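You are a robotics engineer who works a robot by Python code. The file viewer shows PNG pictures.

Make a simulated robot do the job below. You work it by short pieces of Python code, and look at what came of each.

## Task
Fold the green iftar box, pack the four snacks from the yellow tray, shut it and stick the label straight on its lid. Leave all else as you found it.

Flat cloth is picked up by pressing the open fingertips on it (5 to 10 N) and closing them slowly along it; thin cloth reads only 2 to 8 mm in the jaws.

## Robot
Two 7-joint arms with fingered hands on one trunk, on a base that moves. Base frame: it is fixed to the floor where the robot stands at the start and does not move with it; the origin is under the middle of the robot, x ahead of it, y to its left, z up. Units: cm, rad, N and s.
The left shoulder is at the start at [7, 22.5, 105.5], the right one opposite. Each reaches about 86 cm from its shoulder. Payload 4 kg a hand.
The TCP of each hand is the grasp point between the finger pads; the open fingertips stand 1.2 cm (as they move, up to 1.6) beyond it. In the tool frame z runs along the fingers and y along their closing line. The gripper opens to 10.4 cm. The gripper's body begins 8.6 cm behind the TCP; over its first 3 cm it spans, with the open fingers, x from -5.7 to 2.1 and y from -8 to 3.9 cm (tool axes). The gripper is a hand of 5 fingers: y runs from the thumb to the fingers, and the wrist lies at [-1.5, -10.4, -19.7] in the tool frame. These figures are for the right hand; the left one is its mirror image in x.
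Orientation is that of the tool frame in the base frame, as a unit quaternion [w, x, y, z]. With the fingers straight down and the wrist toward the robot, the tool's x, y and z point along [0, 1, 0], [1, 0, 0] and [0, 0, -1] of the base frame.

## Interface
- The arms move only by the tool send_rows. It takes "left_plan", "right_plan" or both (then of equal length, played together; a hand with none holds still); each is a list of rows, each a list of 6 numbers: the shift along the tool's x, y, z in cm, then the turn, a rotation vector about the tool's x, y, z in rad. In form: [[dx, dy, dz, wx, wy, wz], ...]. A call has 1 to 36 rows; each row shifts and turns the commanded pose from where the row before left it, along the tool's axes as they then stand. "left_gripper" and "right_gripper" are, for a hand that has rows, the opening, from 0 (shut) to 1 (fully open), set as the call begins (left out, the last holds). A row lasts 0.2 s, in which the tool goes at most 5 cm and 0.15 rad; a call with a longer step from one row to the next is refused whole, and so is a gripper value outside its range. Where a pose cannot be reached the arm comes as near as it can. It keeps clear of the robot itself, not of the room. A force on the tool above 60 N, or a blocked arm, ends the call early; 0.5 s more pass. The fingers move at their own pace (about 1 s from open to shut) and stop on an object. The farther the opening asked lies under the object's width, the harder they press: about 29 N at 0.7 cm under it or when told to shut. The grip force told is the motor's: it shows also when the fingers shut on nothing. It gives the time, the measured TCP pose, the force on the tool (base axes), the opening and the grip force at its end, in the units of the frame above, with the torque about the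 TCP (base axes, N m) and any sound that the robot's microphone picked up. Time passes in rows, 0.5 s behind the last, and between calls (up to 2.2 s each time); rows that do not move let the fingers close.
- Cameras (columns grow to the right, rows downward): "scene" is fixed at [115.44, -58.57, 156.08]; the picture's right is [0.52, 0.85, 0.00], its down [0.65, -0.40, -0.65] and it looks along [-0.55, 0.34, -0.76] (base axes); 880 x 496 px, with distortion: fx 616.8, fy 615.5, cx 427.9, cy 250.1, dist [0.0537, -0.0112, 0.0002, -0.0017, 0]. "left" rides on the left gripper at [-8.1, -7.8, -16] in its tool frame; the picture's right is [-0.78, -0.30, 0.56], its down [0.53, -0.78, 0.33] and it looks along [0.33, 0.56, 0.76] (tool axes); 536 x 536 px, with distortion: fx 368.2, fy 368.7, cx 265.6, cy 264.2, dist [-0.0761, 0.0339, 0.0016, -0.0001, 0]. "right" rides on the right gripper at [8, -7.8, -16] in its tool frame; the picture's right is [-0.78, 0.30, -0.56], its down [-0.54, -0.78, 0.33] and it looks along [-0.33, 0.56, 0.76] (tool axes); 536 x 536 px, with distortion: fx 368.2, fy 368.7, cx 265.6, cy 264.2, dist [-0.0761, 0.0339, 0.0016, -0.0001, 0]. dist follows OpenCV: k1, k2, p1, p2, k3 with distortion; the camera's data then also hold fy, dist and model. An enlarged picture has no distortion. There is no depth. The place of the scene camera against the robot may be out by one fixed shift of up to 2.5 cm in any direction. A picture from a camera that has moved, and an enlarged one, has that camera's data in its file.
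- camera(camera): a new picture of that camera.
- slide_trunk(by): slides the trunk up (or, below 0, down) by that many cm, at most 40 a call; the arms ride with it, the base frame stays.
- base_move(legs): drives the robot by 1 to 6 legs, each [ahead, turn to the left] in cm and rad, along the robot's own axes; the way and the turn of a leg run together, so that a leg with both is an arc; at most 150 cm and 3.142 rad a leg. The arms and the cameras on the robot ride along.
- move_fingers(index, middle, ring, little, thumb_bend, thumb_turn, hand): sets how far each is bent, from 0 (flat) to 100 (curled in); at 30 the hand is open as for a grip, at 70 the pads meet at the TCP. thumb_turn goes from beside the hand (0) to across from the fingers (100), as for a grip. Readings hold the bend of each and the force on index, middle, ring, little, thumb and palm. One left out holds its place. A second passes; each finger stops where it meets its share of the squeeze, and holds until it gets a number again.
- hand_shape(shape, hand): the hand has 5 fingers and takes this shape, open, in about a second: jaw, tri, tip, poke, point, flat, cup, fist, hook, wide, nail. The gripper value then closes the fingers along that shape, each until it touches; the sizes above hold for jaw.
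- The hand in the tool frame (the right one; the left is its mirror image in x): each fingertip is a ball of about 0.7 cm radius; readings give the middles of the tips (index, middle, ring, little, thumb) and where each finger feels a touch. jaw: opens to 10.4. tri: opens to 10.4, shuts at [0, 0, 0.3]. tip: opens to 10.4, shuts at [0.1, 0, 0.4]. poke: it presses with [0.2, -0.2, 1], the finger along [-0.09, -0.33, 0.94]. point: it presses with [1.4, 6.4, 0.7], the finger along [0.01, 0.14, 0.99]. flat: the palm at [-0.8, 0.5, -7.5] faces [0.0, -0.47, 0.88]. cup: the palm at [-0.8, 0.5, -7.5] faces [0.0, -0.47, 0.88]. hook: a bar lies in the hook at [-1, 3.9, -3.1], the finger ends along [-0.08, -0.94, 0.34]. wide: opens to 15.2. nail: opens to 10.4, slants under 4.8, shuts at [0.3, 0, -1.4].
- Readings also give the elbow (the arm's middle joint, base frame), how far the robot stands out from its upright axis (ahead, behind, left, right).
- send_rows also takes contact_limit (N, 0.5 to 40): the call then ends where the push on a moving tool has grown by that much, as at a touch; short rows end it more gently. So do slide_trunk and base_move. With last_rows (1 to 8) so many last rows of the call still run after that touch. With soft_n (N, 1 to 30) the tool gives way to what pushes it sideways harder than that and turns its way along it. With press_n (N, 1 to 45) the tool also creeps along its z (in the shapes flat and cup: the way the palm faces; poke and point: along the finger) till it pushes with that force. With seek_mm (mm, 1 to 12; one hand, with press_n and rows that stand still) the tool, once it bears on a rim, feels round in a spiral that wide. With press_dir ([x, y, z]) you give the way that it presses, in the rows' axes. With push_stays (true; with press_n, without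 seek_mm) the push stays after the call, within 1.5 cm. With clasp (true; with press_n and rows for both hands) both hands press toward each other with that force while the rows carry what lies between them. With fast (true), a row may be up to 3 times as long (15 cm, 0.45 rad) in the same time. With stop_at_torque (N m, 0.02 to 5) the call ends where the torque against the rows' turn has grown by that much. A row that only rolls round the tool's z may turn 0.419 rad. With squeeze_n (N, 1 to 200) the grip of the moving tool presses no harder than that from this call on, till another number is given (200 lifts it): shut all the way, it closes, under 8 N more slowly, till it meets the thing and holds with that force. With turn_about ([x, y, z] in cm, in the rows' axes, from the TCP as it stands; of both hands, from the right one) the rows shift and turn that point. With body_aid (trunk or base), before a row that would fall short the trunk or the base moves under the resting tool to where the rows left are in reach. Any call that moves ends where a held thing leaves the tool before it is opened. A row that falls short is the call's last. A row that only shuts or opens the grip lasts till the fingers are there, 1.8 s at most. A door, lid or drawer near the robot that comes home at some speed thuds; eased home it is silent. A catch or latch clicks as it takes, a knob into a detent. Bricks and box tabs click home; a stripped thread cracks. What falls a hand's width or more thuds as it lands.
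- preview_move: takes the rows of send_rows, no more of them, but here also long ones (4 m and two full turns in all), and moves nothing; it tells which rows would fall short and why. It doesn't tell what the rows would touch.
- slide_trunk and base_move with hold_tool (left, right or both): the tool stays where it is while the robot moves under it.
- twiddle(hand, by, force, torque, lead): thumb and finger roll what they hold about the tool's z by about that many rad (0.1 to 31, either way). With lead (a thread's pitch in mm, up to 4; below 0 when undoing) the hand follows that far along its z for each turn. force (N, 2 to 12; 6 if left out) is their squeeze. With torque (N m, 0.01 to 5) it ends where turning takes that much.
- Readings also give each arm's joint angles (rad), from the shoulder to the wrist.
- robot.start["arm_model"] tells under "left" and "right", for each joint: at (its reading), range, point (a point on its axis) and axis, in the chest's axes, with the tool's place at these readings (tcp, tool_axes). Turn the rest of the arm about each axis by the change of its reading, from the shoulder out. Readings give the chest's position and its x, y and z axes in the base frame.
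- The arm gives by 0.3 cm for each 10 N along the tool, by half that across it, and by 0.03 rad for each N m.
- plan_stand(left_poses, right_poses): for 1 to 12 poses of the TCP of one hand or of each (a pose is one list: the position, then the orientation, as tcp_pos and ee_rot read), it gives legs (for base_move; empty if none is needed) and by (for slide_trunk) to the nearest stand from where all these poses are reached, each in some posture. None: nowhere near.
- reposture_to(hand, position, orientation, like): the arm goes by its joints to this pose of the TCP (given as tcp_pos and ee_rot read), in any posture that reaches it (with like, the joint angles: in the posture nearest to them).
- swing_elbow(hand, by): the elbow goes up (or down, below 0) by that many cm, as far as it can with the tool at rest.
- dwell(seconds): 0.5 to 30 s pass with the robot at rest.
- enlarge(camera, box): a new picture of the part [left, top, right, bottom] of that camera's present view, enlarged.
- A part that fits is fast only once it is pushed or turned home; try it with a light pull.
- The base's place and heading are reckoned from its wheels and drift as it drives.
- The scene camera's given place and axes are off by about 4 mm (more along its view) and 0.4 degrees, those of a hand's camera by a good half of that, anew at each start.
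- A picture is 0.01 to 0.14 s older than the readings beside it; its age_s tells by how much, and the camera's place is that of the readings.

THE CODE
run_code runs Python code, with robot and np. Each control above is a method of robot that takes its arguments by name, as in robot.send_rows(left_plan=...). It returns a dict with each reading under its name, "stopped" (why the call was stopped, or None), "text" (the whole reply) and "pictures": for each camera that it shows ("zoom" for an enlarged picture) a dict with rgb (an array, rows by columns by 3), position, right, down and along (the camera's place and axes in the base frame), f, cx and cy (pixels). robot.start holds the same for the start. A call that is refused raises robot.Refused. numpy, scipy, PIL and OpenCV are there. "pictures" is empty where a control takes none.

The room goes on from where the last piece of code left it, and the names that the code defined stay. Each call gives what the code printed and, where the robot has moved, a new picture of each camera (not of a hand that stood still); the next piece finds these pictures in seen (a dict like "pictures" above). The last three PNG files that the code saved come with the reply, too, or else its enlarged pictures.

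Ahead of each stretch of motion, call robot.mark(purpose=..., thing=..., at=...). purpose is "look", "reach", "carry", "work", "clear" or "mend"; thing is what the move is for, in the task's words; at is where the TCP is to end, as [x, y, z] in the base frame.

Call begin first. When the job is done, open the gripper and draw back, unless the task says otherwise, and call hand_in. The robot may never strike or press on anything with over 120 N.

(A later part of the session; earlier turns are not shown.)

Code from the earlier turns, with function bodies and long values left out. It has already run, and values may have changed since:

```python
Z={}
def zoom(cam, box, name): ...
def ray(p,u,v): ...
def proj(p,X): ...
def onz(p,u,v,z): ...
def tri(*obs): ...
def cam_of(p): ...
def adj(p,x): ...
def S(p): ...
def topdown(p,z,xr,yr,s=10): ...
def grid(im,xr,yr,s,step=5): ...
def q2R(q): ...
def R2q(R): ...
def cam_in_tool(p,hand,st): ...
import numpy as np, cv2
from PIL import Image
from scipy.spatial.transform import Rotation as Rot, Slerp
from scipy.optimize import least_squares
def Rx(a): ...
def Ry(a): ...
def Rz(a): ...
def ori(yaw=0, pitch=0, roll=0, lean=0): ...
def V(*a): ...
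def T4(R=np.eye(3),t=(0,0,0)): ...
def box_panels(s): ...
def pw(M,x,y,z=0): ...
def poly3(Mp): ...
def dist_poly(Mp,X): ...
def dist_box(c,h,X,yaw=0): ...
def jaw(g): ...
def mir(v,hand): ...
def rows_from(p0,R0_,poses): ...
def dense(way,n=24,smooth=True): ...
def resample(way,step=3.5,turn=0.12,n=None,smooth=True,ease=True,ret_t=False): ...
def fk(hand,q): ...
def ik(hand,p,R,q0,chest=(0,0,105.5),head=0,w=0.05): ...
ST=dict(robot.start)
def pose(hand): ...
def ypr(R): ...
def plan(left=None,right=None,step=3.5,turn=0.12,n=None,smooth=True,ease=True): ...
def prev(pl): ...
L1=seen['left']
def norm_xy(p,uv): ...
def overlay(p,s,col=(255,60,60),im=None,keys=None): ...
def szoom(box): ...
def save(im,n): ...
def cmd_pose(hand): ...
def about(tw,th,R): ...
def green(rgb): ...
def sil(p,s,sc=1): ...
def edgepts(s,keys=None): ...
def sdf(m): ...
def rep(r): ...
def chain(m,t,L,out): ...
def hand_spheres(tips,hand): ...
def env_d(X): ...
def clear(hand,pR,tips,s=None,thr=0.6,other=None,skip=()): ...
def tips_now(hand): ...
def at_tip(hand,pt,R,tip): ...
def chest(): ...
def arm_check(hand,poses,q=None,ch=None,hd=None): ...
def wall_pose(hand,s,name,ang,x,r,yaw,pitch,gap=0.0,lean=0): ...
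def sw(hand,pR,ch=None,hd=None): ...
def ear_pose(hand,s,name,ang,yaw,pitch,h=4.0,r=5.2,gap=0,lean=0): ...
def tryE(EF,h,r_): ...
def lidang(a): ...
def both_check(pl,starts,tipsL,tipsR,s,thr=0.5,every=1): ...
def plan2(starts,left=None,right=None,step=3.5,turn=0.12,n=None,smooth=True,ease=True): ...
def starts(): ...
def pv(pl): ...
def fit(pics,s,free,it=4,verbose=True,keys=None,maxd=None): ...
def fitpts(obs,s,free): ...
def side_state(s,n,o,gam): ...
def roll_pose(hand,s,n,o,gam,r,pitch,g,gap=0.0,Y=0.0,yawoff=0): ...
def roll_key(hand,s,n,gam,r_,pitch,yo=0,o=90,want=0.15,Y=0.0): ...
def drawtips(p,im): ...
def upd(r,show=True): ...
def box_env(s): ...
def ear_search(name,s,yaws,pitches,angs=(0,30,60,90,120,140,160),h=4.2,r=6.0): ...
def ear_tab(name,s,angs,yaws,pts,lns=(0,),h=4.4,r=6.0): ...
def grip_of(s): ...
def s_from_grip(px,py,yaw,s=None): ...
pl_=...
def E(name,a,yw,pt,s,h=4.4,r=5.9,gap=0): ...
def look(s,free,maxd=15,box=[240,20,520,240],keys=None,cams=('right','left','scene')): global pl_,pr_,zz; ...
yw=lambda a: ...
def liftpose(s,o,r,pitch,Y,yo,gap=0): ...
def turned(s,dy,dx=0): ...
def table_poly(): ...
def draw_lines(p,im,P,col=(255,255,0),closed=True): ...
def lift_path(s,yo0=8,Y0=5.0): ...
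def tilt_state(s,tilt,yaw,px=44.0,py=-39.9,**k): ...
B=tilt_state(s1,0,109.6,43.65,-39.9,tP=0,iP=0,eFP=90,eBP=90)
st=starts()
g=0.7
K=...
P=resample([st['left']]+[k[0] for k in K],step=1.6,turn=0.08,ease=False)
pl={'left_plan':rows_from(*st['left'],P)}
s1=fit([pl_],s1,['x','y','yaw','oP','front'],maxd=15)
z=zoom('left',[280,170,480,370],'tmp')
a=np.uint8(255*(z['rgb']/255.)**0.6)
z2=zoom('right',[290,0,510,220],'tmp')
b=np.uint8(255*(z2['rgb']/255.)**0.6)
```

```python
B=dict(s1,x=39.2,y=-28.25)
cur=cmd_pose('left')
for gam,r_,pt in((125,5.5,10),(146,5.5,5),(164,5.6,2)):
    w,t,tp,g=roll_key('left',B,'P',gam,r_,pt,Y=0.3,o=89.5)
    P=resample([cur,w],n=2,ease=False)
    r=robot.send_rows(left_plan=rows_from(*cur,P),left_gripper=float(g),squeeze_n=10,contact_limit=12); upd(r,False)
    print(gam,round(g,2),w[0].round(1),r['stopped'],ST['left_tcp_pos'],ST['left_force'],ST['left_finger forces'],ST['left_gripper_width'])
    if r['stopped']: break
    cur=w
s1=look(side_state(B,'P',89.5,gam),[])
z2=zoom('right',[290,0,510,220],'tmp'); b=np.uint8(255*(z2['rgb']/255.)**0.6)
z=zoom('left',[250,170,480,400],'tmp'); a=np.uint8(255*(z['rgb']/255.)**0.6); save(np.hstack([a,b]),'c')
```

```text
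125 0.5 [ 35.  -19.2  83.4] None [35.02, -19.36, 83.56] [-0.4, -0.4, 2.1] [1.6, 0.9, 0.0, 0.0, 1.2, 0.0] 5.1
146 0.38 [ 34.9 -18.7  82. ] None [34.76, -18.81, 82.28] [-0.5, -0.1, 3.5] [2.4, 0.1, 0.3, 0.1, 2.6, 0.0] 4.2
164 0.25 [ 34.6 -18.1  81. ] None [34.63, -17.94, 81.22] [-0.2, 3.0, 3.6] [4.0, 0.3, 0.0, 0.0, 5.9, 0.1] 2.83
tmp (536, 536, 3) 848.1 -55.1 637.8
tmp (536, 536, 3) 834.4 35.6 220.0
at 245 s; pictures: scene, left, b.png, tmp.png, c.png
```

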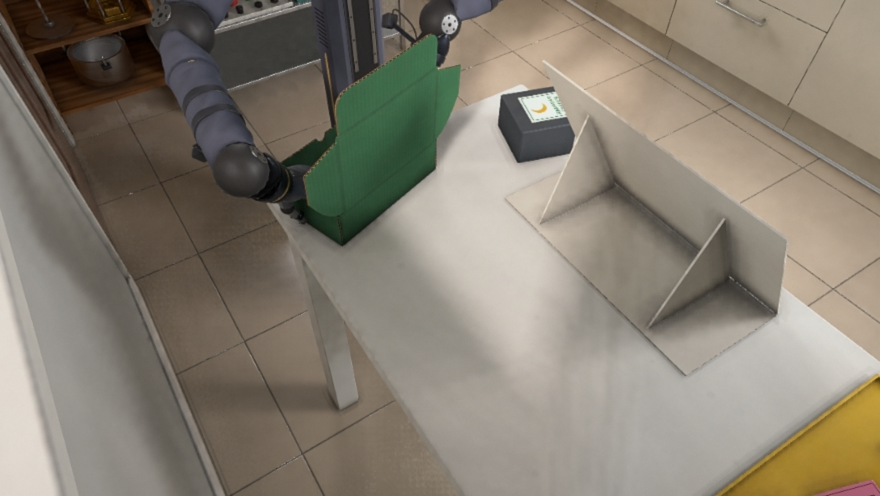

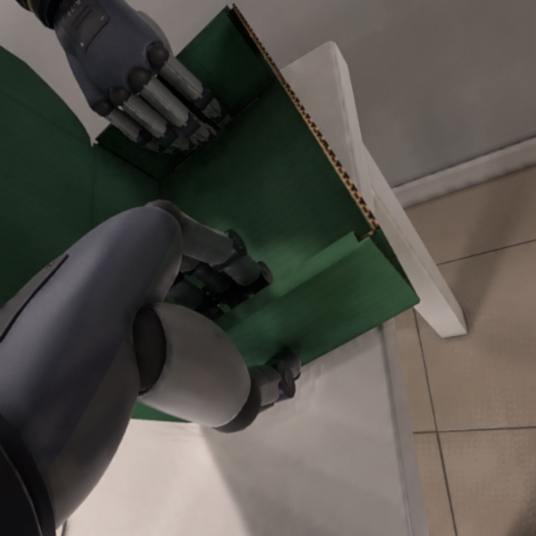

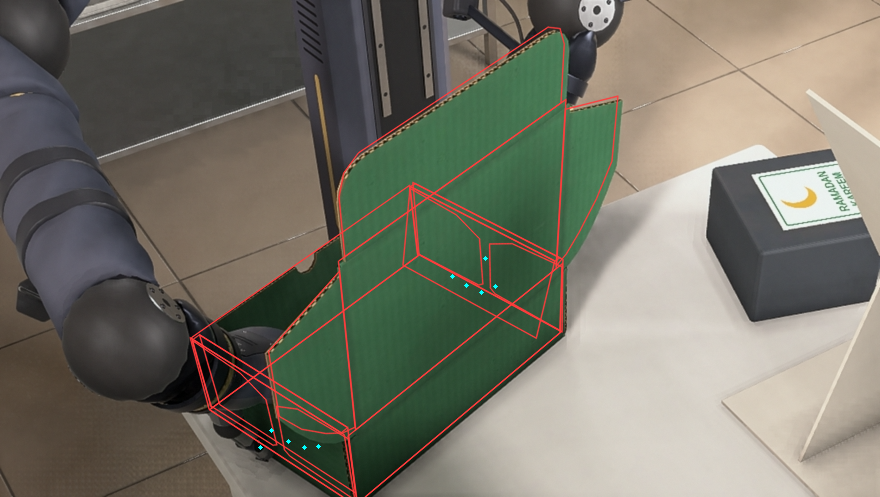

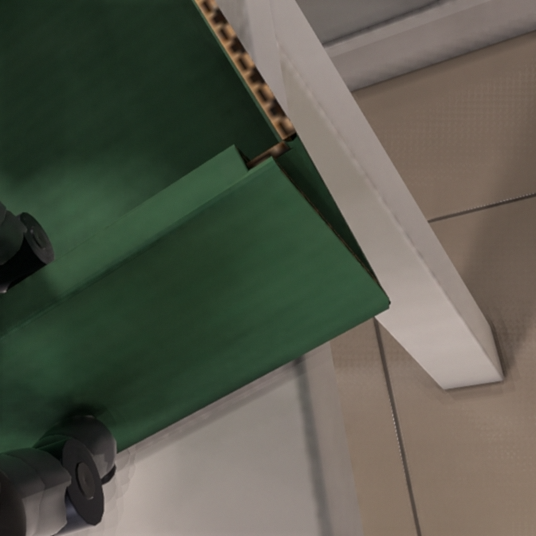

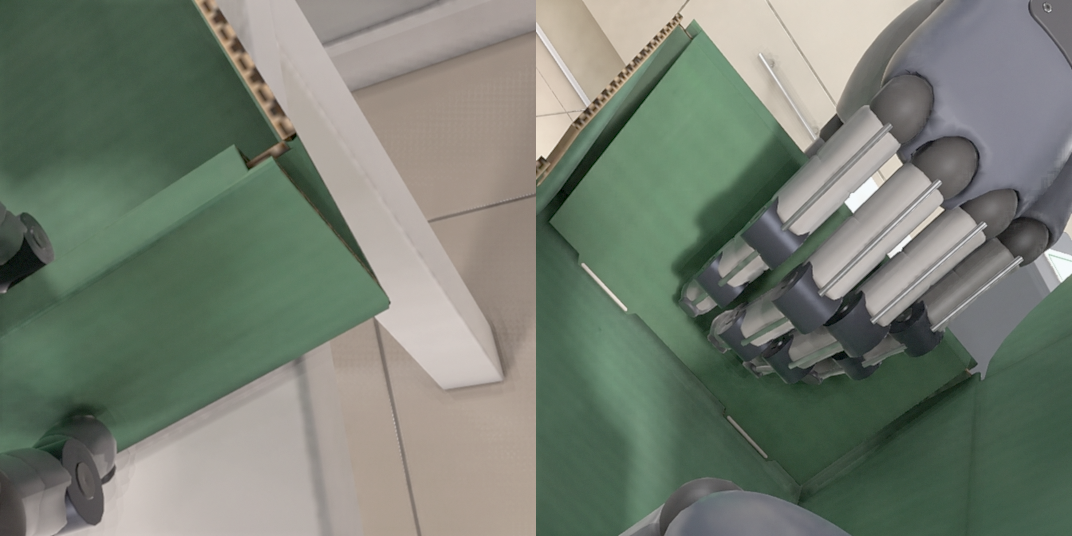

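```python
Mb=box_panels(B)['base'][0]
Rf=ori(B['yaw']+180,1.0)
w1=(pw(Mb,11.45,0.6,2.0),Rf); w2=(pw(Mb,11.95,0.6,1.75),Rf)
robot.mark(purpose='work',thing='press the far inner wall out against the ears',at=[float(v) for v in w2[0]])
r=robot.send_rows(left_plan=rows_from(*cur,resample([cur,w1],n=2,ease=False)),left_gripper=0.25,contact_limit=12); upd(r,False)
print(r['stopped'],ST['left_tcp_pos'],ST['left_force'],ST['left_finger forces'],ST['left_gripper_width'])
if not r['stopped']:
    r=robot.send_rows(left_plan=rows_from(*w1,resample([w1,w2],n=2,ease=False)+[w2]),left_gripper=0,squeeze_n=200); upd(r)
    print(r['stopped'],ST['left_tcp_pos'],ST['left_force'],ST['left_finger forces'],ST['left_gripper_width'])
z2=zoom('right',[290,0,510,220],'tmp'); b=np.uint8(255*(z2['rgb']/255.)**0.6)
z=zoom('left',[250,170,480,400],'tmp'); a=np.uint8(255*(z['rgb']/255.)**0.6); save(np.hstack([a,b]),'c')
```

```text
None [34.7, -18.1, 80.75] [-0.3, -4.5, 8.4] [5.0, 2.6, 1.6, 0.0, 3.4, 0.0] 2.81
t 246.9 stopped: None
  right [42.79, -40.17, 79.48] ypl [116.7   0.9   0.3] F [0.7, -0.5, 12.6] w 0.71 ff [26.1, 4.9, 3.3, 0.2, 30.1, 0.0] elb [18.62, -46.44, 103.03] q [0.49, 0.949, -0.396, 1.08, 1.593, -1.791, -2.037]
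  >> left_touch: [[-0.74, 1.62, 0.39], [1.14, 1.58, 0.34], [2.74, 1.51, 0.1], -, [0.0, -0.79, 0.09]] | right_touch: [[0.9, 0.85, 0.53], [-1.01, 0.56, 0.3], [-2.62, 0.41, -0.11], -, [0.13, -0.21, 0.09]]
None [34.4, -17.73, 80.84] [1.2, -4.2, 12.4] [16.7, 6.8, 3.4, 0.0, 20.2, 0.0] 2.46
tmp (536, 536, 3) 848.1 -55.1 637.8
tmp (536, 536, 3) 834.4 35.6 220.0
at 248 s; pictures: scene, left, tmp.png, c.png
```

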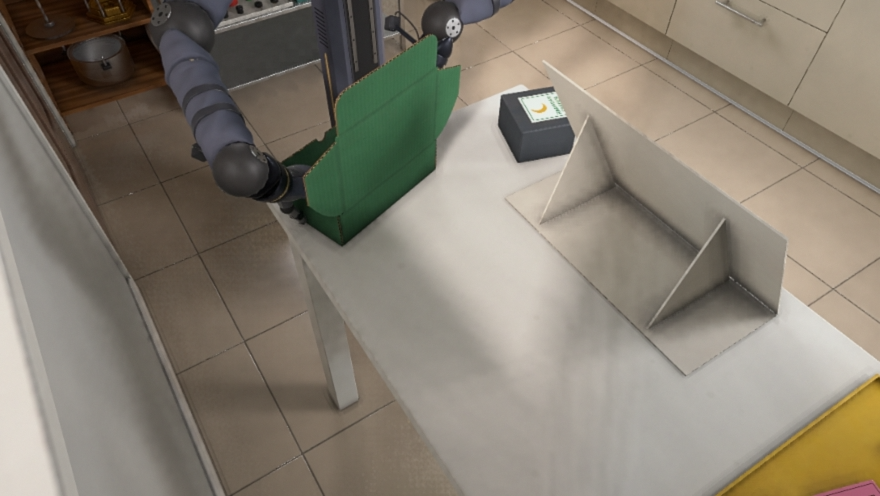

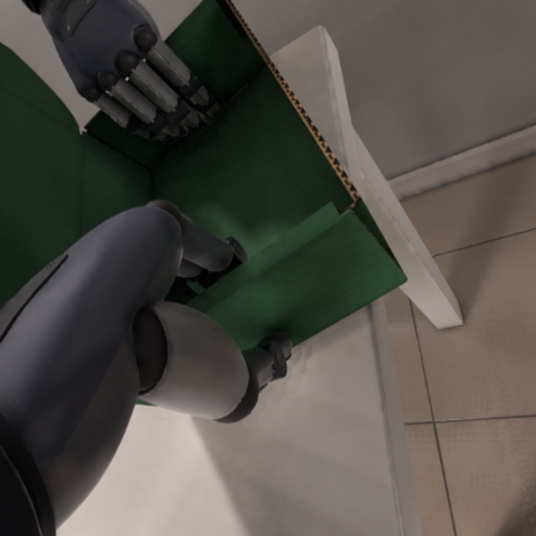

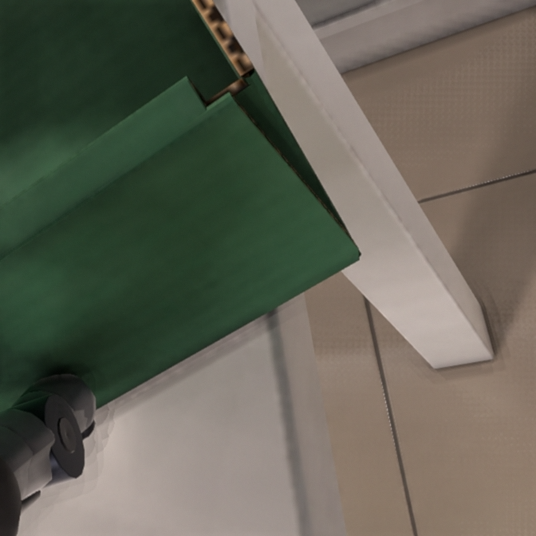

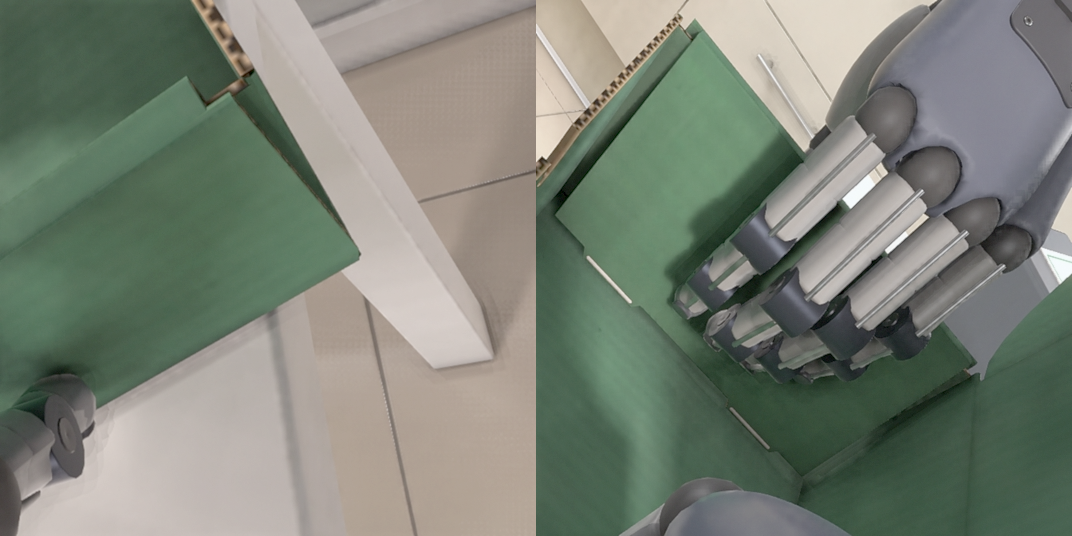

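```python
cur=cmd_pose('left'); print(cur[0])
w1=(pw(Mb,11.55,0.6,1.65),Rf); w2=(pw(Mb,11.95,0.6,1.75),Rf)
r=robot.send_rows(left_plan=rows_from(*cur,[w1,w1]),left_gripper=0.31); upd(r,False)
print(r['stopped'],ST['left_tcp_pos'],ST['left_force'],ST['left_finger forces'],ST['left_gripper_width'])
if not r['stopped']:
    r=robot.send_rows(left_plan=rows_from(*w1,resample([w1,w2],n=2,ease=False)+[w2]),left_gripper=0,squeeze_n=200); upd(r)
    print(r['stopped'],ST['left_tcp_pos'],ST['left_force'],ST['left_finger forces'],ST['left_gripper_width'])
z2=zoom('right',[290,0,510,220],'tmp'); b=np.uint8(255*(z2['rgb']/255.)**0.6)
z=zoom('left',[250,170,480,400],'tmp'); a=np.uint8(255*(z['rgb']/255.)**0.6); save(np.hstack([a,b]),'c')
```

```text
[ 34.45 -17.02  80.03]
!!SOUND ['heard: click, click']
None [34.9, -17.85, 79.69] [-1.6, 1.2, -0.2] [0.0, 0.0, 0.0, 0.0, 0.1, 0.1] 3.1
t 250.6 stopped: None
  right [42.84, -40.37, 79.4] ypl [116.6   0.9   0.4] F [1.3, -2.8, 12.9] w 0.79 ff [22.8, 6.1, 2.7, 0.0, 29.4, 0.0] elb [18.56, -46.6, 103.09] q [0.49, 0.949, -0.396, 1.077, 1.593, -1.791, -2.039]
  >> left_touch: [[-0.59, 0.4, 0.39], -, [2.68, 0.45, -0.02], -, [0.03, -0.56, 0.36]] | right_touch: [[0.84, 0.89, 0.53], [-1.04, 0.52, 0.47], [-2.65, 0.42, -0.08], -, [0.2, -0.2, 0.12]]
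None [34.68, -17.41, 79.78] [-0.2, -0.4, 1.1] [0.6, 0.1, 0.9, 0.0, 1.9, 0.0] 0.39
tmp (536, 536, 3) 848.1 -55.1 637.8
tmp (536, 536, 3) 834.4 35.6 220.0
at 251 s; pictures: scene, left, tmp.png, c.png
```

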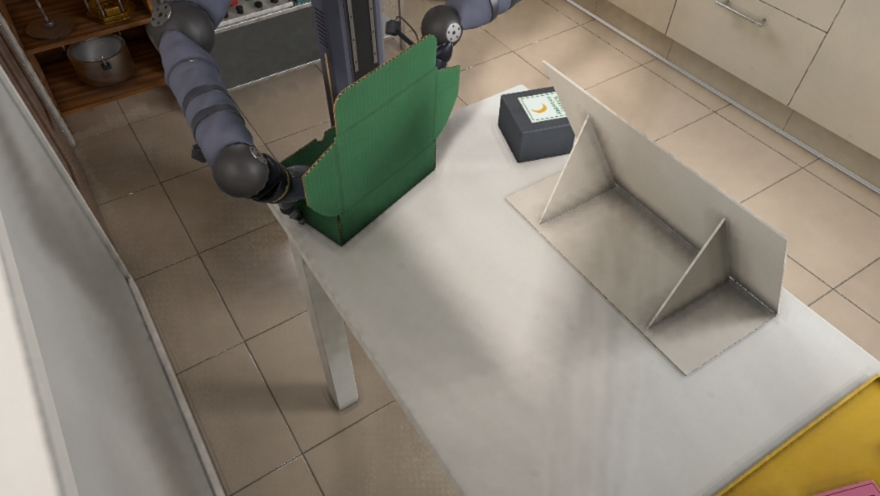

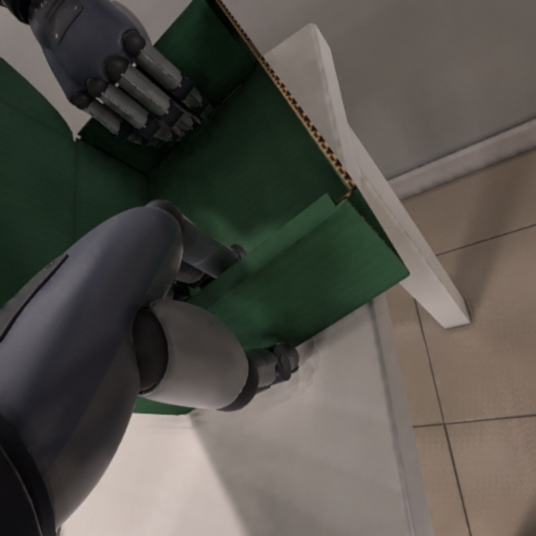

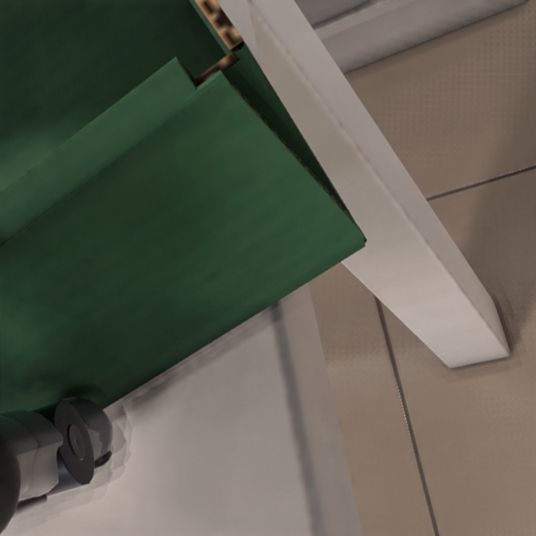

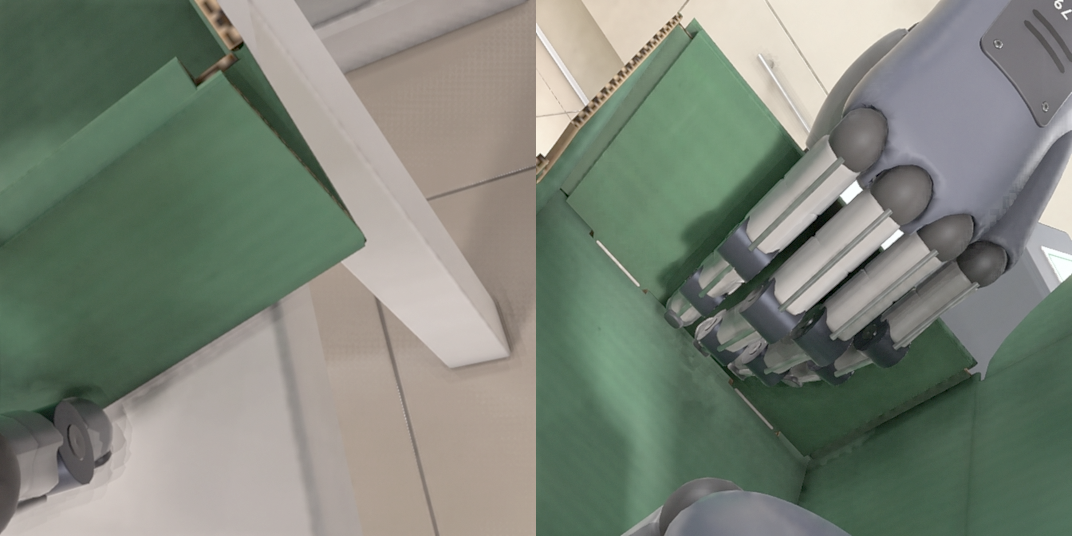

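```python
print({k:(v['rgb'].shape,np.round(v['position'],1).tolist(),round(v['f'])) for k,v in Z.items()})
save(Z['l_b']['rgb'],'a'); save(Z['l_tray']['rgb'],'b')
z=szoom([690,360,880,496]); save(z['rgb'],'c'); Z['s_tray']=z
```

```text
{'s_a': ((497, 880, 3), [115.4, -58.6, 156.1], 2359), 's_b': ((497, 880, 3), [115.4, -58.6, 156.1], 2054), 's_c': ((497, 880, 3), [115.4, -58.6, 156.1], 1400), 'r_a': ((536, 536, 3), [30.0, -40.0, 113.2], 556), 'l_a': ((536, 536, 3), [53.0, -13.4, 124.4], 451), 's_d': ((497, 880, 3), [115.4, -58.6, 156.1], 2796), 'l_b': ((536, 536, 3), [53.0, -13.4, 124.4], 896), 's_e': ((497, 880, 3), [115.4, -58.6, 156.1], 879), 's_f': ((497, 880, 3), [115.4, -58.6, 156.1], 2116), 'r_b': ((536, 536, 3), [30.0, -40.0, 113.2], 857), 'r_c': ((536, 536, 3), [30.0, -40.0, 113.2], 940), 'l_c': ((536, 536, 3), [53.0, -13.4, 124.4], 942), 's_all': ((497, 880, 3), [115.4, -58.6, 156.1], 906), 'h_r': ((497, 880, 3), [115.4, -58.6, 156.1], 1766), 'h_l': ((497, 880, 3), [115.4, -58.6, 156.1], 3091), 'h_r2': ((536, 536, 3), [30.0, -40.0, 113.2], 621), 'l_label': ((536, 536, 3), [39.0, -2.2, 126.2], 931), 'l_tray': ((536, 536, 3), [39.0, -2.2, 126.2], 1036), 'tmp': ((536, 536, 3), [24.2, -12.1, 95.3], 834)}
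at 251 s; pictures: a.png, b.png, c.png
```

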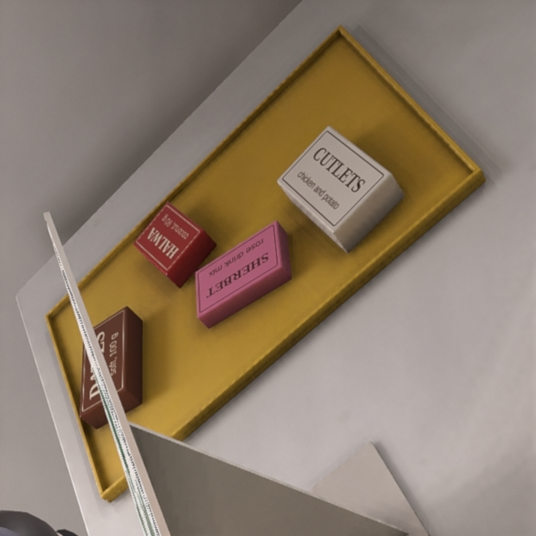

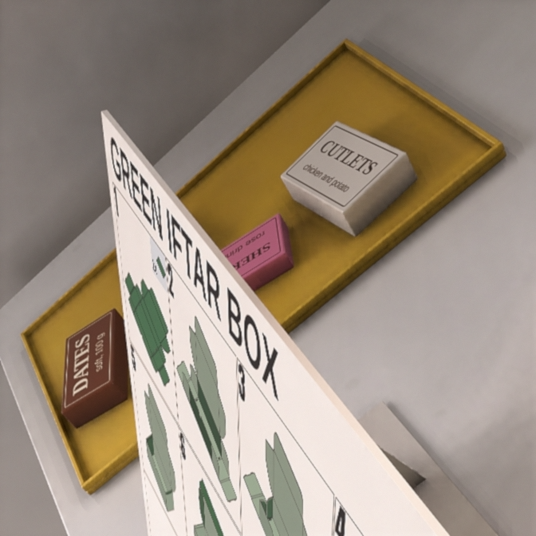

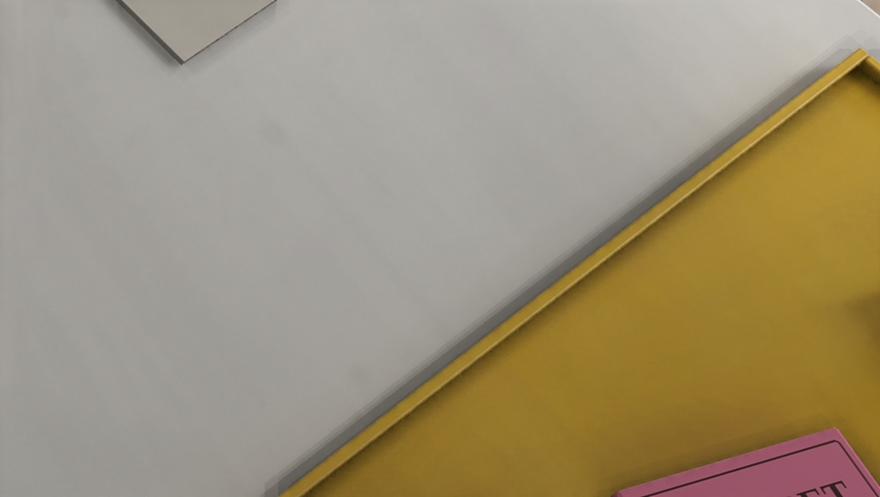

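```python
def cub(c):  # x,y,yaw,L,W,H,z0 -> 8 corners (0-3 top, 4-7 bottom)
    x,y,a,L,W,H,z0=c; q=np.array([[1,1],[-1,1],[-1,-1],[1,-1]])*[L/2,W/2]
    return np.array([V(x,y,z)+Rz(a)@V(u,v,0) for z in(z0+H,z0) for u,v in q])
def fit_cub(obs,c0,fix=(6,)):
    c0=np.array(c0,float); fr=[i for i in range(7) if i not in fix]; idx=None
    c=c0.copy()
    for it in range(3):
        Cn=cub(c); idx=[(np.argmin(np.linalg.norm(proj(p,Cn[:4])-uv,axis=1)) if top else 4+np.argmin(np.linalg.norm(proj(p,Cn[4:])-uv,axis=1))) for p,top,uv in obs]
        def f(x):
            d=c.copy(); d[fr]=x; Cn=cub(d); return np.concatenate([proj(p,Cn[i])[0]-uv for (p,top,uv),i in zip(obs,idx)])
        so=least_squares(f,c[fr]); c[fr]=so.x
    return c,float(np.abs(so.fun).max())
def init_cub(p,tops,h,z0):
    P=np.array([onz(p,*u,z0+h) for u in tops]); e1=P[1]-P[0]; e2=P[2]-P[1]
    if np.linalg.norm(e1)<np.linalg.norm(e2): e1,e2=e2,e1
    return [*P.mean(0)[:2],np.degrees(np.arctan2(e1[1],e1[0])),np.linalg.norm(e1),np.linalg.norm(e2),h,z0]
def draw_cub(p,im,c,col=(0,255,255)):
    U=proj(p,cub(c))
    for a,b in [(0,1),(1,2),(2,3),(3,0),(4,5),(5,6),(6,7),(7,4),(0,4),(1,5),(2,6),(3,7)]:
        cv2.line(im,tuple(np.int32(np.round(np.clip(U[a],-2000,2000)*16))),tuple(np.int32(np.round(np.clip(U[b],-2000,2000)*16))),col,1,cv2.LINE_AA,4)
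    return im
p=Z['l_b']
D0={'cutlets':([(329,126),(392,174),(332,233),(278,179)],[(404,197),(347,252)]),
'sherbet':([(277,221),(281,265),(197,314),(196,271)],[(291,277),(209,328),(290,237)]),
'halwa':([(166,203),(203,230),(165,274),(134,243)],[(216,244),(179,288)]),
'dates':([(126,306),(125,387),(81,414),(86,335)],[(143,321),(141,403),(96,428)])}
SN={}; im=p['rgb'].copy(); im2=Z['l_tray']['rgb'].copy(); im3=Z['s_tray']['rgb'].copy()
for k,(t,b) in D0.items():
    c,e=fit_cub([(p,1,np.array(u)) for u in t]+[(p,0,np.array(u)) for u in b],init_cub(p,t,3.5,78.35)); SN[k]=c; print(k,c.round(1),round(e,1))
    draw_cub(p,im,c); draw_cub(Z['l_tray'],im2,c); draw_cub(Z['s_tray'],im3,c)
print([onz(p,*u,79.8).round(1) for u in [(341,27),(482,171),(103,493),(48,315)]])
save(np.hstack([im,im2]),'a'); save(im3,'b')
```

```text
cutlets [ 121.2  -14.1 -172.9   10.7    5.8    2.2   78.4] 1.2
sherbet [121.3  -4.   72.3   8.5   5.    1.7  78.4] 1.8
halwa [ 132.2    0.4 -166.6    7.9    4.9    1.9   78.4] 1.2
dates [123.9  10.5 162.7   9.7   5.3   2.1  78.4] 1.6
[array([138.4, -21.9,  79.8]), array([110.6, -22.5,  79.8]), array([110.4,  14.9,  79.8]), array([137.7,  15.3,  79.8])]
at 251 s; pictures: a.png, b.png
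```

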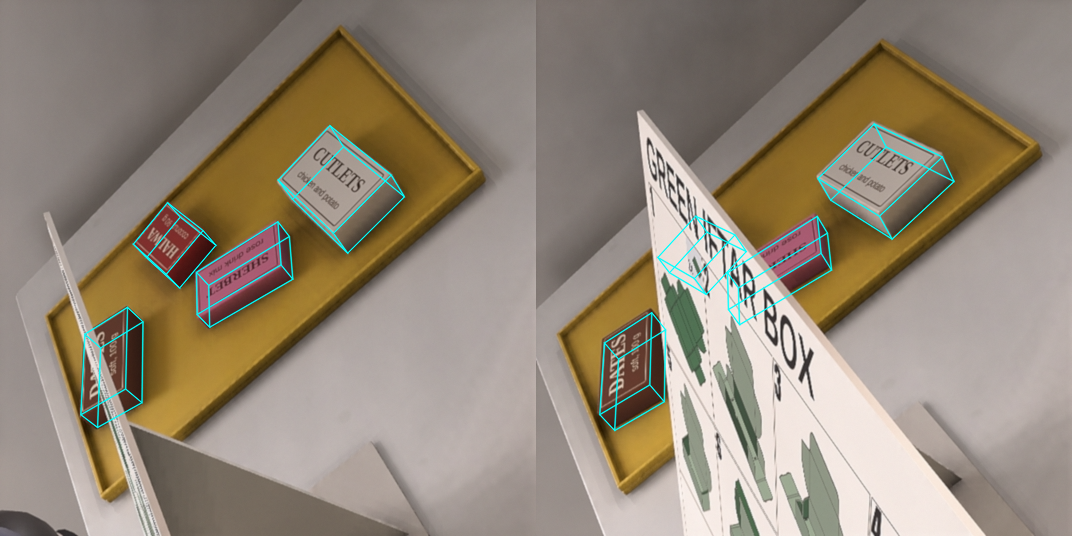

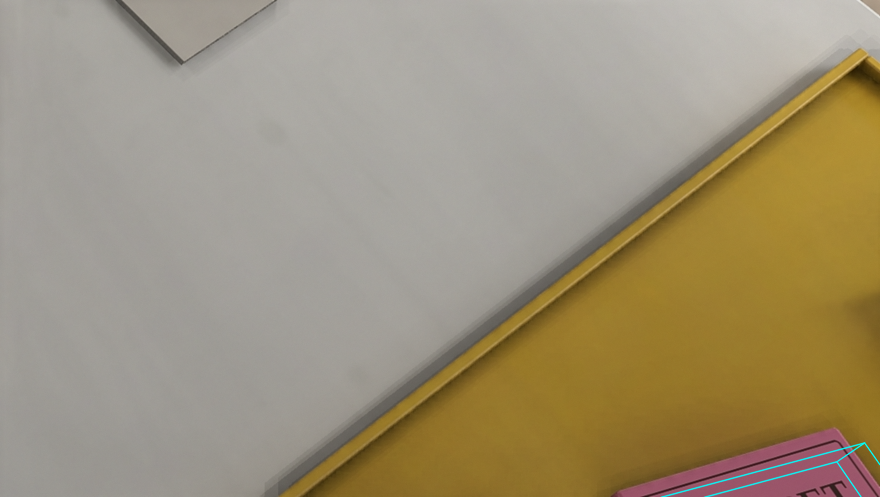

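```python
P0=robot.start['pictures']
save(np.hstack([P0['left']['rgb'],P0['right']['rgb']]),'a')
save(np.hstack([L1['rgb'],Z['l_label']['rgb']]) if isinstance(L1,dict) else Z['l_label']['rgb'],'b')
save(np.array(Image.open('sign.png').convert('RGB')),'c')
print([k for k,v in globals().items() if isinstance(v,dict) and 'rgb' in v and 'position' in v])
```

```text
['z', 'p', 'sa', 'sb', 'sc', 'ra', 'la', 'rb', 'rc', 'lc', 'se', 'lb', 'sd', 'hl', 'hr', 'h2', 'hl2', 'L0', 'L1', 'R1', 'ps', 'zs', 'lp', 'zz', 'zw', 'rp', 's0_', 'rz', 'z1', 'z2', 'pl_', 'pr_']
at 251 s; pictures: a.png, b.png, c.png
```

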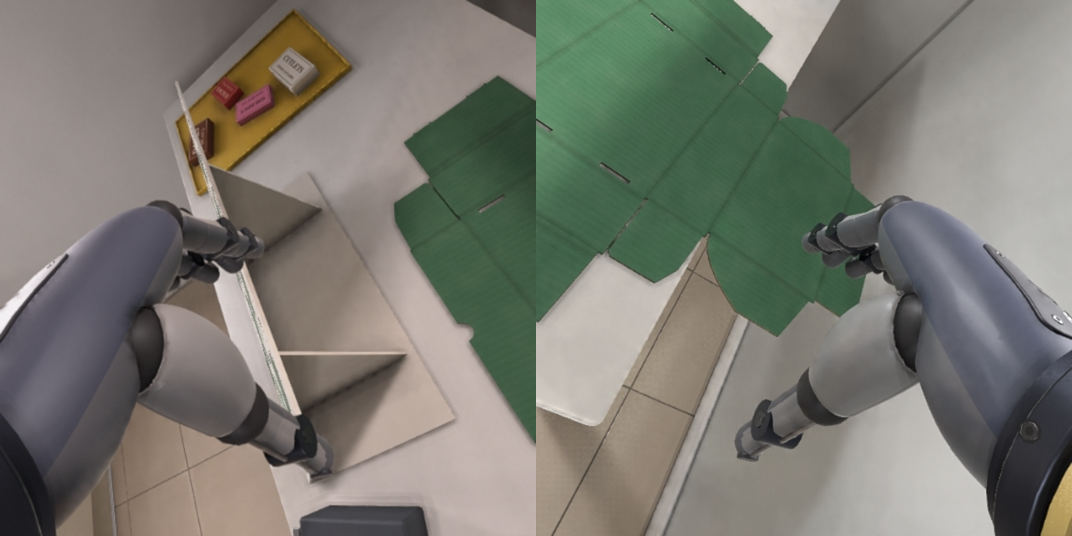

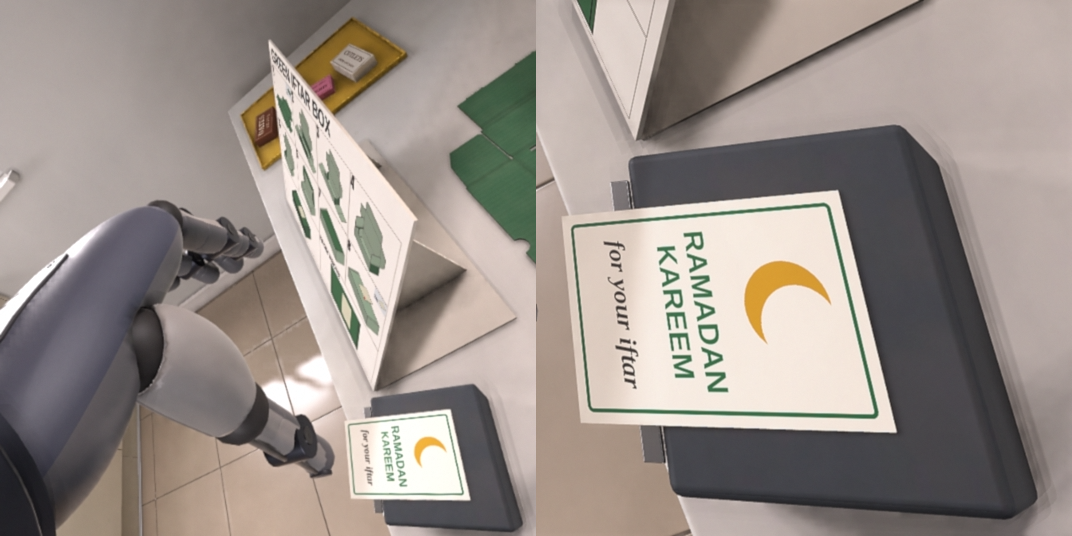

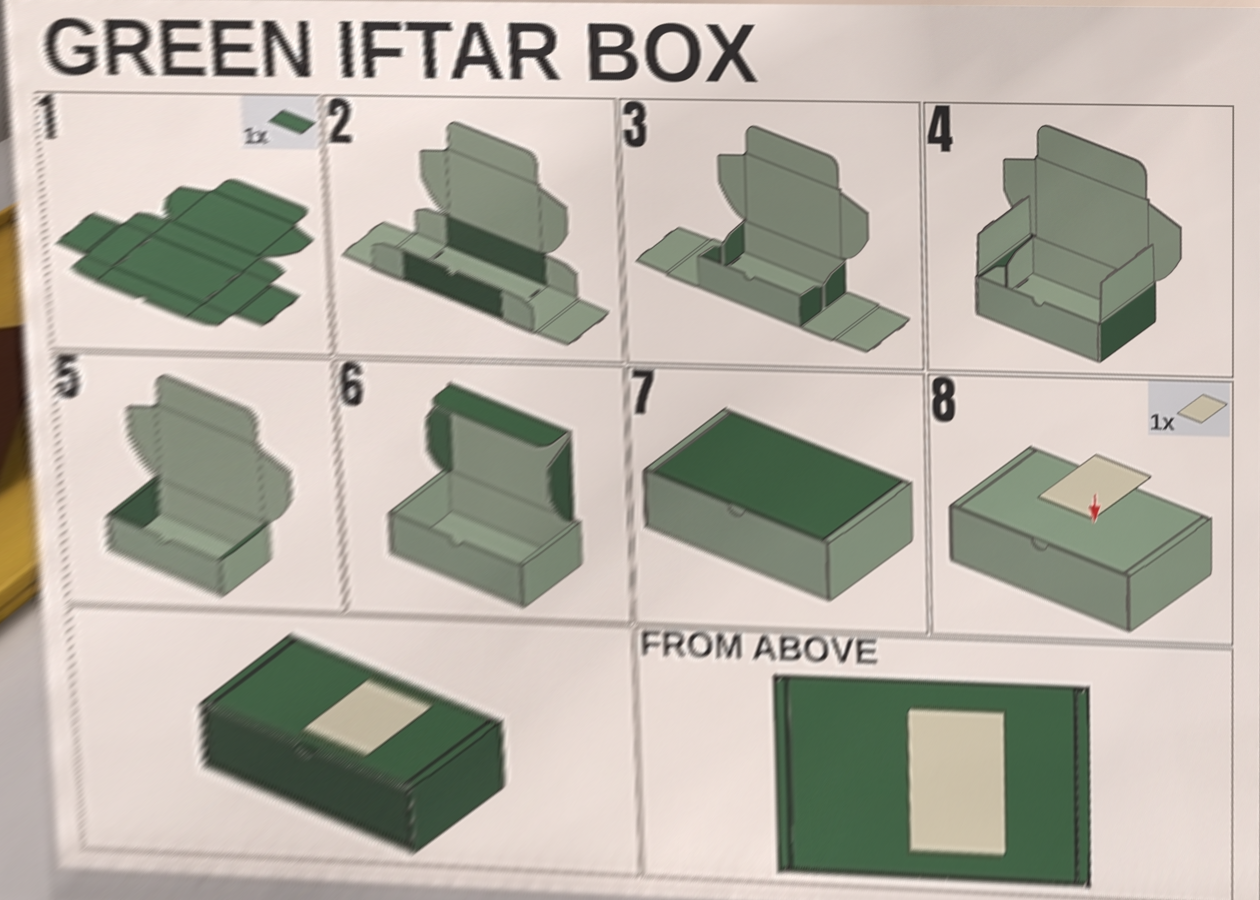

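```python
print([onz(L1,*u,0).round(0) for u in [(190,313),(230,285),(278,250)]])
print([onz(L1,*u,0).round(0) for u in [(141,400),(141,500),(128,400)]])
c=L1['rgb'][200:380,130:330]; save(cv2.resize(c,None,fx=4,fy=4,interpolation=cv2.INTER_CUBIC),'a')
print([onz(L1,*u,77.95).round(1) for u in [(229,110),(262,200),(330,350)]])
p=Z['l_label']
for z_ in (85,85.5,86): print(z_,[onz(p,*u,z_).round(1) for u in [(26,216),(302,191),(361,432),(45,422)]])
print(ST['stands out'])
```

```text
[array([164., 117.,  -0.]), array([164.,  86.,   0.]), array([165.,  53.,   0.])]
[array([131., 159.,  -0.]), array([ 81., 159.,   0.]), array([135., 171.,   0.])]
[array([150.2,  19.5,  78. ]), array([103.1,  18.7,  78. ]), array([63.7, 15.9, 78. ])]
85 [array([51.4, 14.6, 85. ]), array([48.1,  3.5, 85. ]), array([40.7,  5.6, 85. ]), array([44. , 16.7, 85. ])]
85.5 [array([51.3, 14.4, 85.5]), array([48. ,  3.4, 85.5]), array([40.7,  5.5, 85.5]), array([44. , 16.5, 85.5])]
86 [array([51.1, 14.2, 86. ]), array([47.9,  3.3, 86. ]), array([40.7,  5.4, 86. ]), array([43.9, 16.3, 86. ])]
[52.8, 27.0, 30.8, 61.7]
at 251 s; pictures: a.png
```

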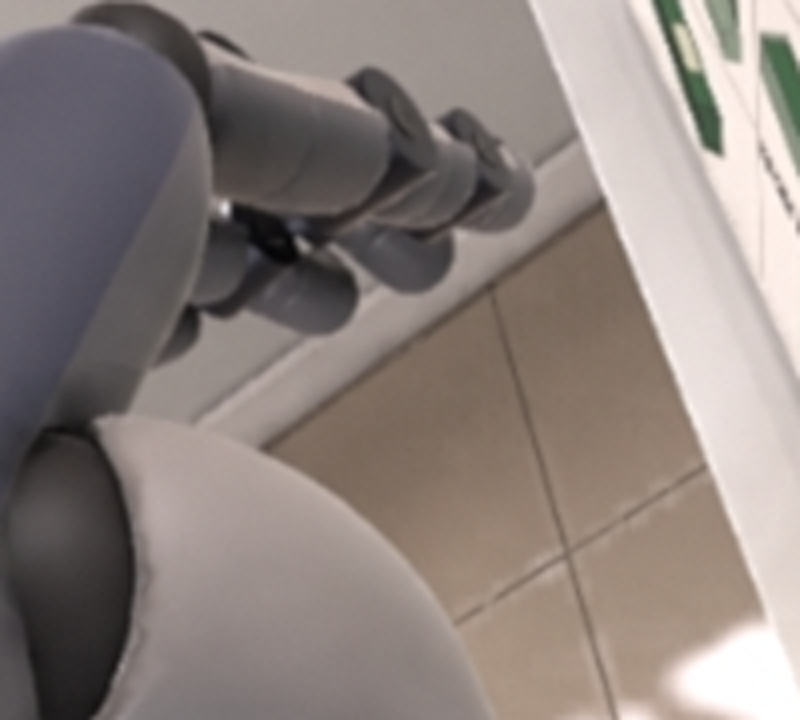

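```python
upd(robot.dwell(seconds=0.5),False) if False else None
B=side_state(B,'P',90,180); B.update(eFP=90,eBP=90,front=88)
B=look(B,['x','y','yaw','back','lid'],cams=('right','left'))
st=starts()
meas={h:pose(h) for h in st}
print({h:(st[h][0].round(2),meas[h][0].round(2)) for h in st})
C=dict(B,x=43.5,y=-25.0,yaw=76.)
def rigid(p,R,s0,s1):
    dR=Rz(s1['yaw']-s0['yaw']); c0=V(s0['x'],s0['y'],0); c1=V(s1['x'],s1['y'],0); return dR@(p-c0)+c1,dR@R
n=10; w=np.ones(n); w[0]=w[-1]=0.4; u=np.cumsum(w)/w.sum()
pl={}; END={}
for h in st:
    p0,R0_=meas[h][0].copy(),st[h][1]
    if h=='right': R0_=Rz(-3.5)@R0_
    W=[(p0+V(0,0,0.3),st[h][1])]
    for t,l in zip(u,[0.7]*(n-2)+[0.45,0.1]):
        s=dict(B,x=B['x']+(C['x']-B['x'])*t,y=B['y']+(C['y']-B['y'])*t,yaw=B['yaw']+(C['yaw']-B['yaw'])*t)
        q,Q=rigid(p0,R0_,B,s); W.append((q+V(0,0,l),Q))
    pl[h+'_plan']=rows_from(*st[h],W); END[h]=W[-1]; print(h,W[-1][0].round(1),ypr(W[-1][1]).round(1),sw(h,W[-1]))
print(box_env(C)); pv(pl)
```

```text
{'x': 39.42, 'y': -28.52, 'yaw': 110.35, 'back': 90.83, 'lid': -5.92} median err px 1.9 n 427
{'left': (array([ 34.59, -17.45,  79.69]), array([ 34.68, -17.41,  79.78])), 'right': (array([ 42.74, -40.33,  78.8 ]), array([ 42.84, -40.37,  79.4 ]))}
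left [ 45.8 -13.2  79.9] [-105.7   -0.4    2.8] 61.8
right [ 39.6 -36.7  79.5] [80.   0.9 -0.8] 48.4
{'block': (13.6, 'dP'), 'sign': (10.1, 'dP'), 'plate': (8.2, 'base')}
preview: every row is in reach
at 251 s; pictures: scene, a.png, b.png
```

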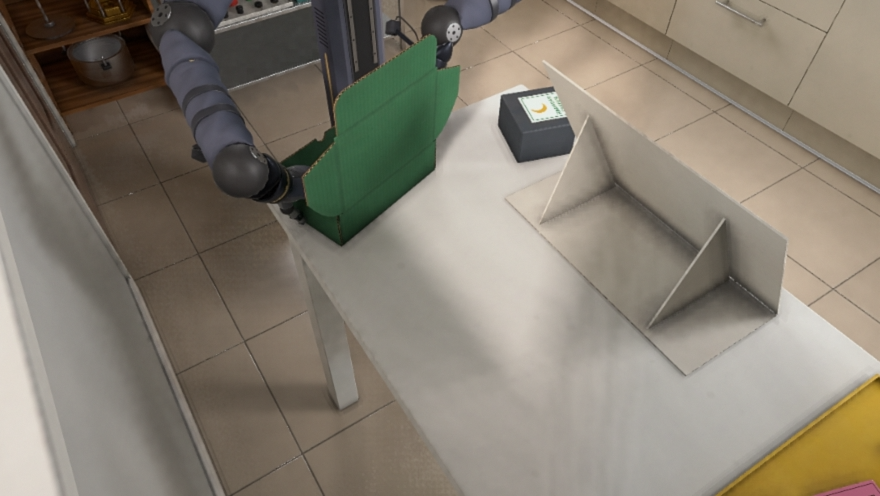

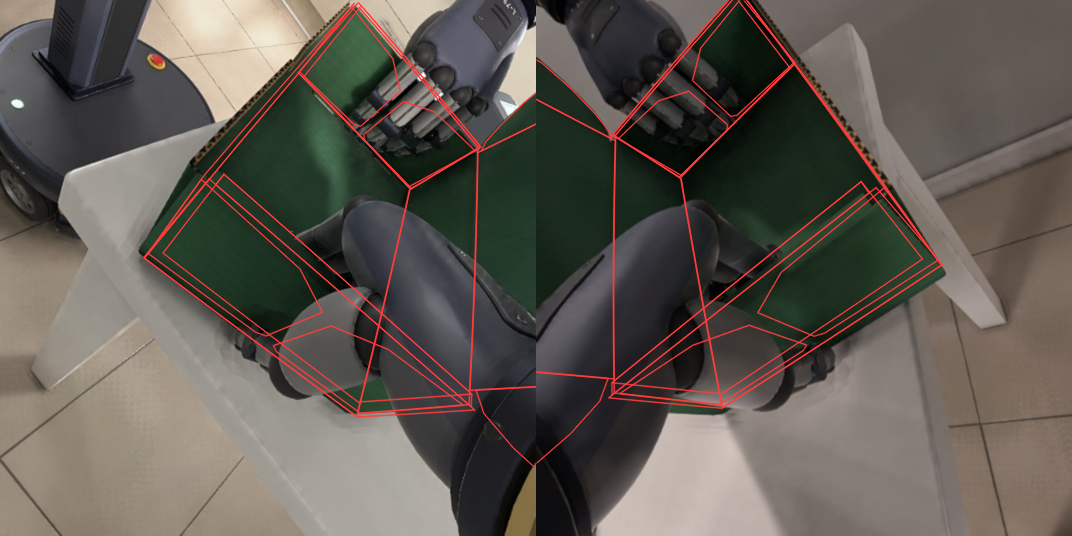

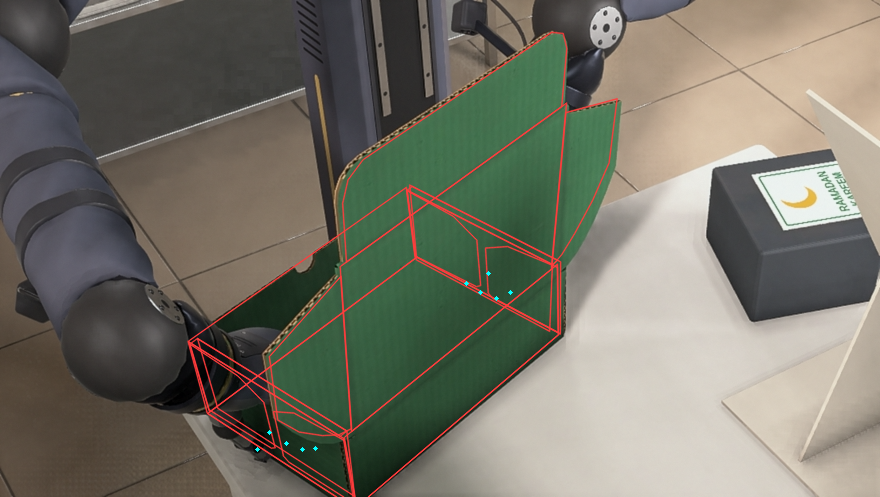

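```python
C=dict(B,x=42.6,y=-25.5,yaw=77.)
pl={}; END={}
for h in st:
    p0,R0_=meas[h][0].copy(),st[h][1]
    if h=='right': R0_=Rz(-3.5)@R0_
    W=[(p0+V(0,0,0.3),st[h][1])]
    for t,l in zip(u,[0.7]*(n-2)+[0.45,0.15]):
        s=dict(B,x=B['x']+(C['x']-B['x'])*t,y=B['y']+(C['y']-B['y'])*t,yaw=B['yaw']+(C['yaw']-B['yaw'])*t)
        q,Q=rigid(p0,R0_,B,s); W.append((q+V(0,0,l),Q))
    pl[h+'_plan']=rows_from(*st[h],W); END[h]=W[-1]
robot.mark(purpose='carry',thing='folded iftar box, set square for packing',at=[float(v) for v in END['right'][0]])
r=robot.send_rows(**pl,left_gripper=0,right_gripper=0,squeeze_n=14); upd(r); print(ST['left_tcp_pos'],ST['left_force'],ST['left_gripper_width'])
B=look(C,['x','y','yaw','back','lid'],cams=('right','left'))
# release and travel poses
c,hd=chest(); c0=V(c[0],c[1],0)
def rel(x,y,z,yaw,pitch=0): return c0+Rz(hd)@V(x,y,z),ori(hd+yaw,pitch)
TR={'right':rel(36,-19,96,15,8),'left':rel(35,17,96,0,8)}
for h in TR: print(h,TR[h][0].round(1),sw(h,TR[h]))
way={h:[(END[h][0]+V(0,0,0.3),END[h][1]),(END[h][0]+V(0,0,9),END[h][1]),(END[h][0]*0.6+TR[h][0]*0.4+V(0,0,8),Slerp([0,1],Rot.from_matrix([END[h][1],TR[h][1]]))(0.3).as_matrix()),TR[h]] for h in END}
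pl=plan2(END,left=way['left'],right=way['right'],step=4,turn=0.14)
both_check(pl,END,jaw(0.35),jaw(0.35),B,thr=1.0); print(len(pl['left_plan'])); pv(pl)
```

```text
t 254.1 stopped: None
  right [38.82, -37.25, 79.57] ypl [79.9 -0.1  0.2] F [-0.9, -1.4, -0.9] w 0.8 ff [6.0, 2.7, 1.5, 0.3, 11.8, 0.0] elb [8.63, -51.49, 105.4] q [-0.119, 1.127, -0.061, 1.571, 1.768, -1.225, -1.389]
  >> left_touch: [[-0.62, 0.4, 0.32], [1.11, 0.46, 0.26], [2.81, 0.28, -0.01], [4.2, 0.41, -1.21], [0.04, -0.51, 0.24]] | right_touch: [[0.54, 0.75, 0.35], [-0.99, 0.76, 0.49], [-2.63, 0.49, -0.09], [-4.05, 0.57, -1.16], [-0.09, -0.2, 0.2]]
[44.86, -13.78, 79.61] [-1.9, 0.2, 3.3] 0.53
{'x': 42.6, 'y': -25.62, 'yaw': 76.45, 'back': 91.36, 'lid': -12.39} median err px 3.58 n 401
right [ 31.9 -14.1  96. ] 17.8
left [25.4 21.3 96. ] 16.5
1 L {'index_tip/iP': 1.0} R {'index_tip/iN': 0.9}
2 L {'index_tip/iP': 1.0} R {'index_tip/iN': 0.9}
3 L {} R {'index_tip/iN': 0.9, 'index_tip/tN': 1.0}
18
preview: left hand would fall short: row 15, 16, 17, 18 (row 15: joint 4 at its end (1 is at the shoulder); short by 2.7 cm and 0.14 rad; the last pose is in reach with the trunk moved by 15.0 cm; with body_aid the robot looks for a place from which the rows are in reach) | right hand would fall short: row 15, 16, 17, 18 (row 15: joint 4 at its end (1 is at the shoulder); short by 1.6 cm and 0.07 rad; the last pose is in reach with the trunk moved by 10.0 cm; with body_aid the robot looks for a place from which the rows are in reach)
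at 254 s; pictures: scene, right, left, a.png, b.png
```

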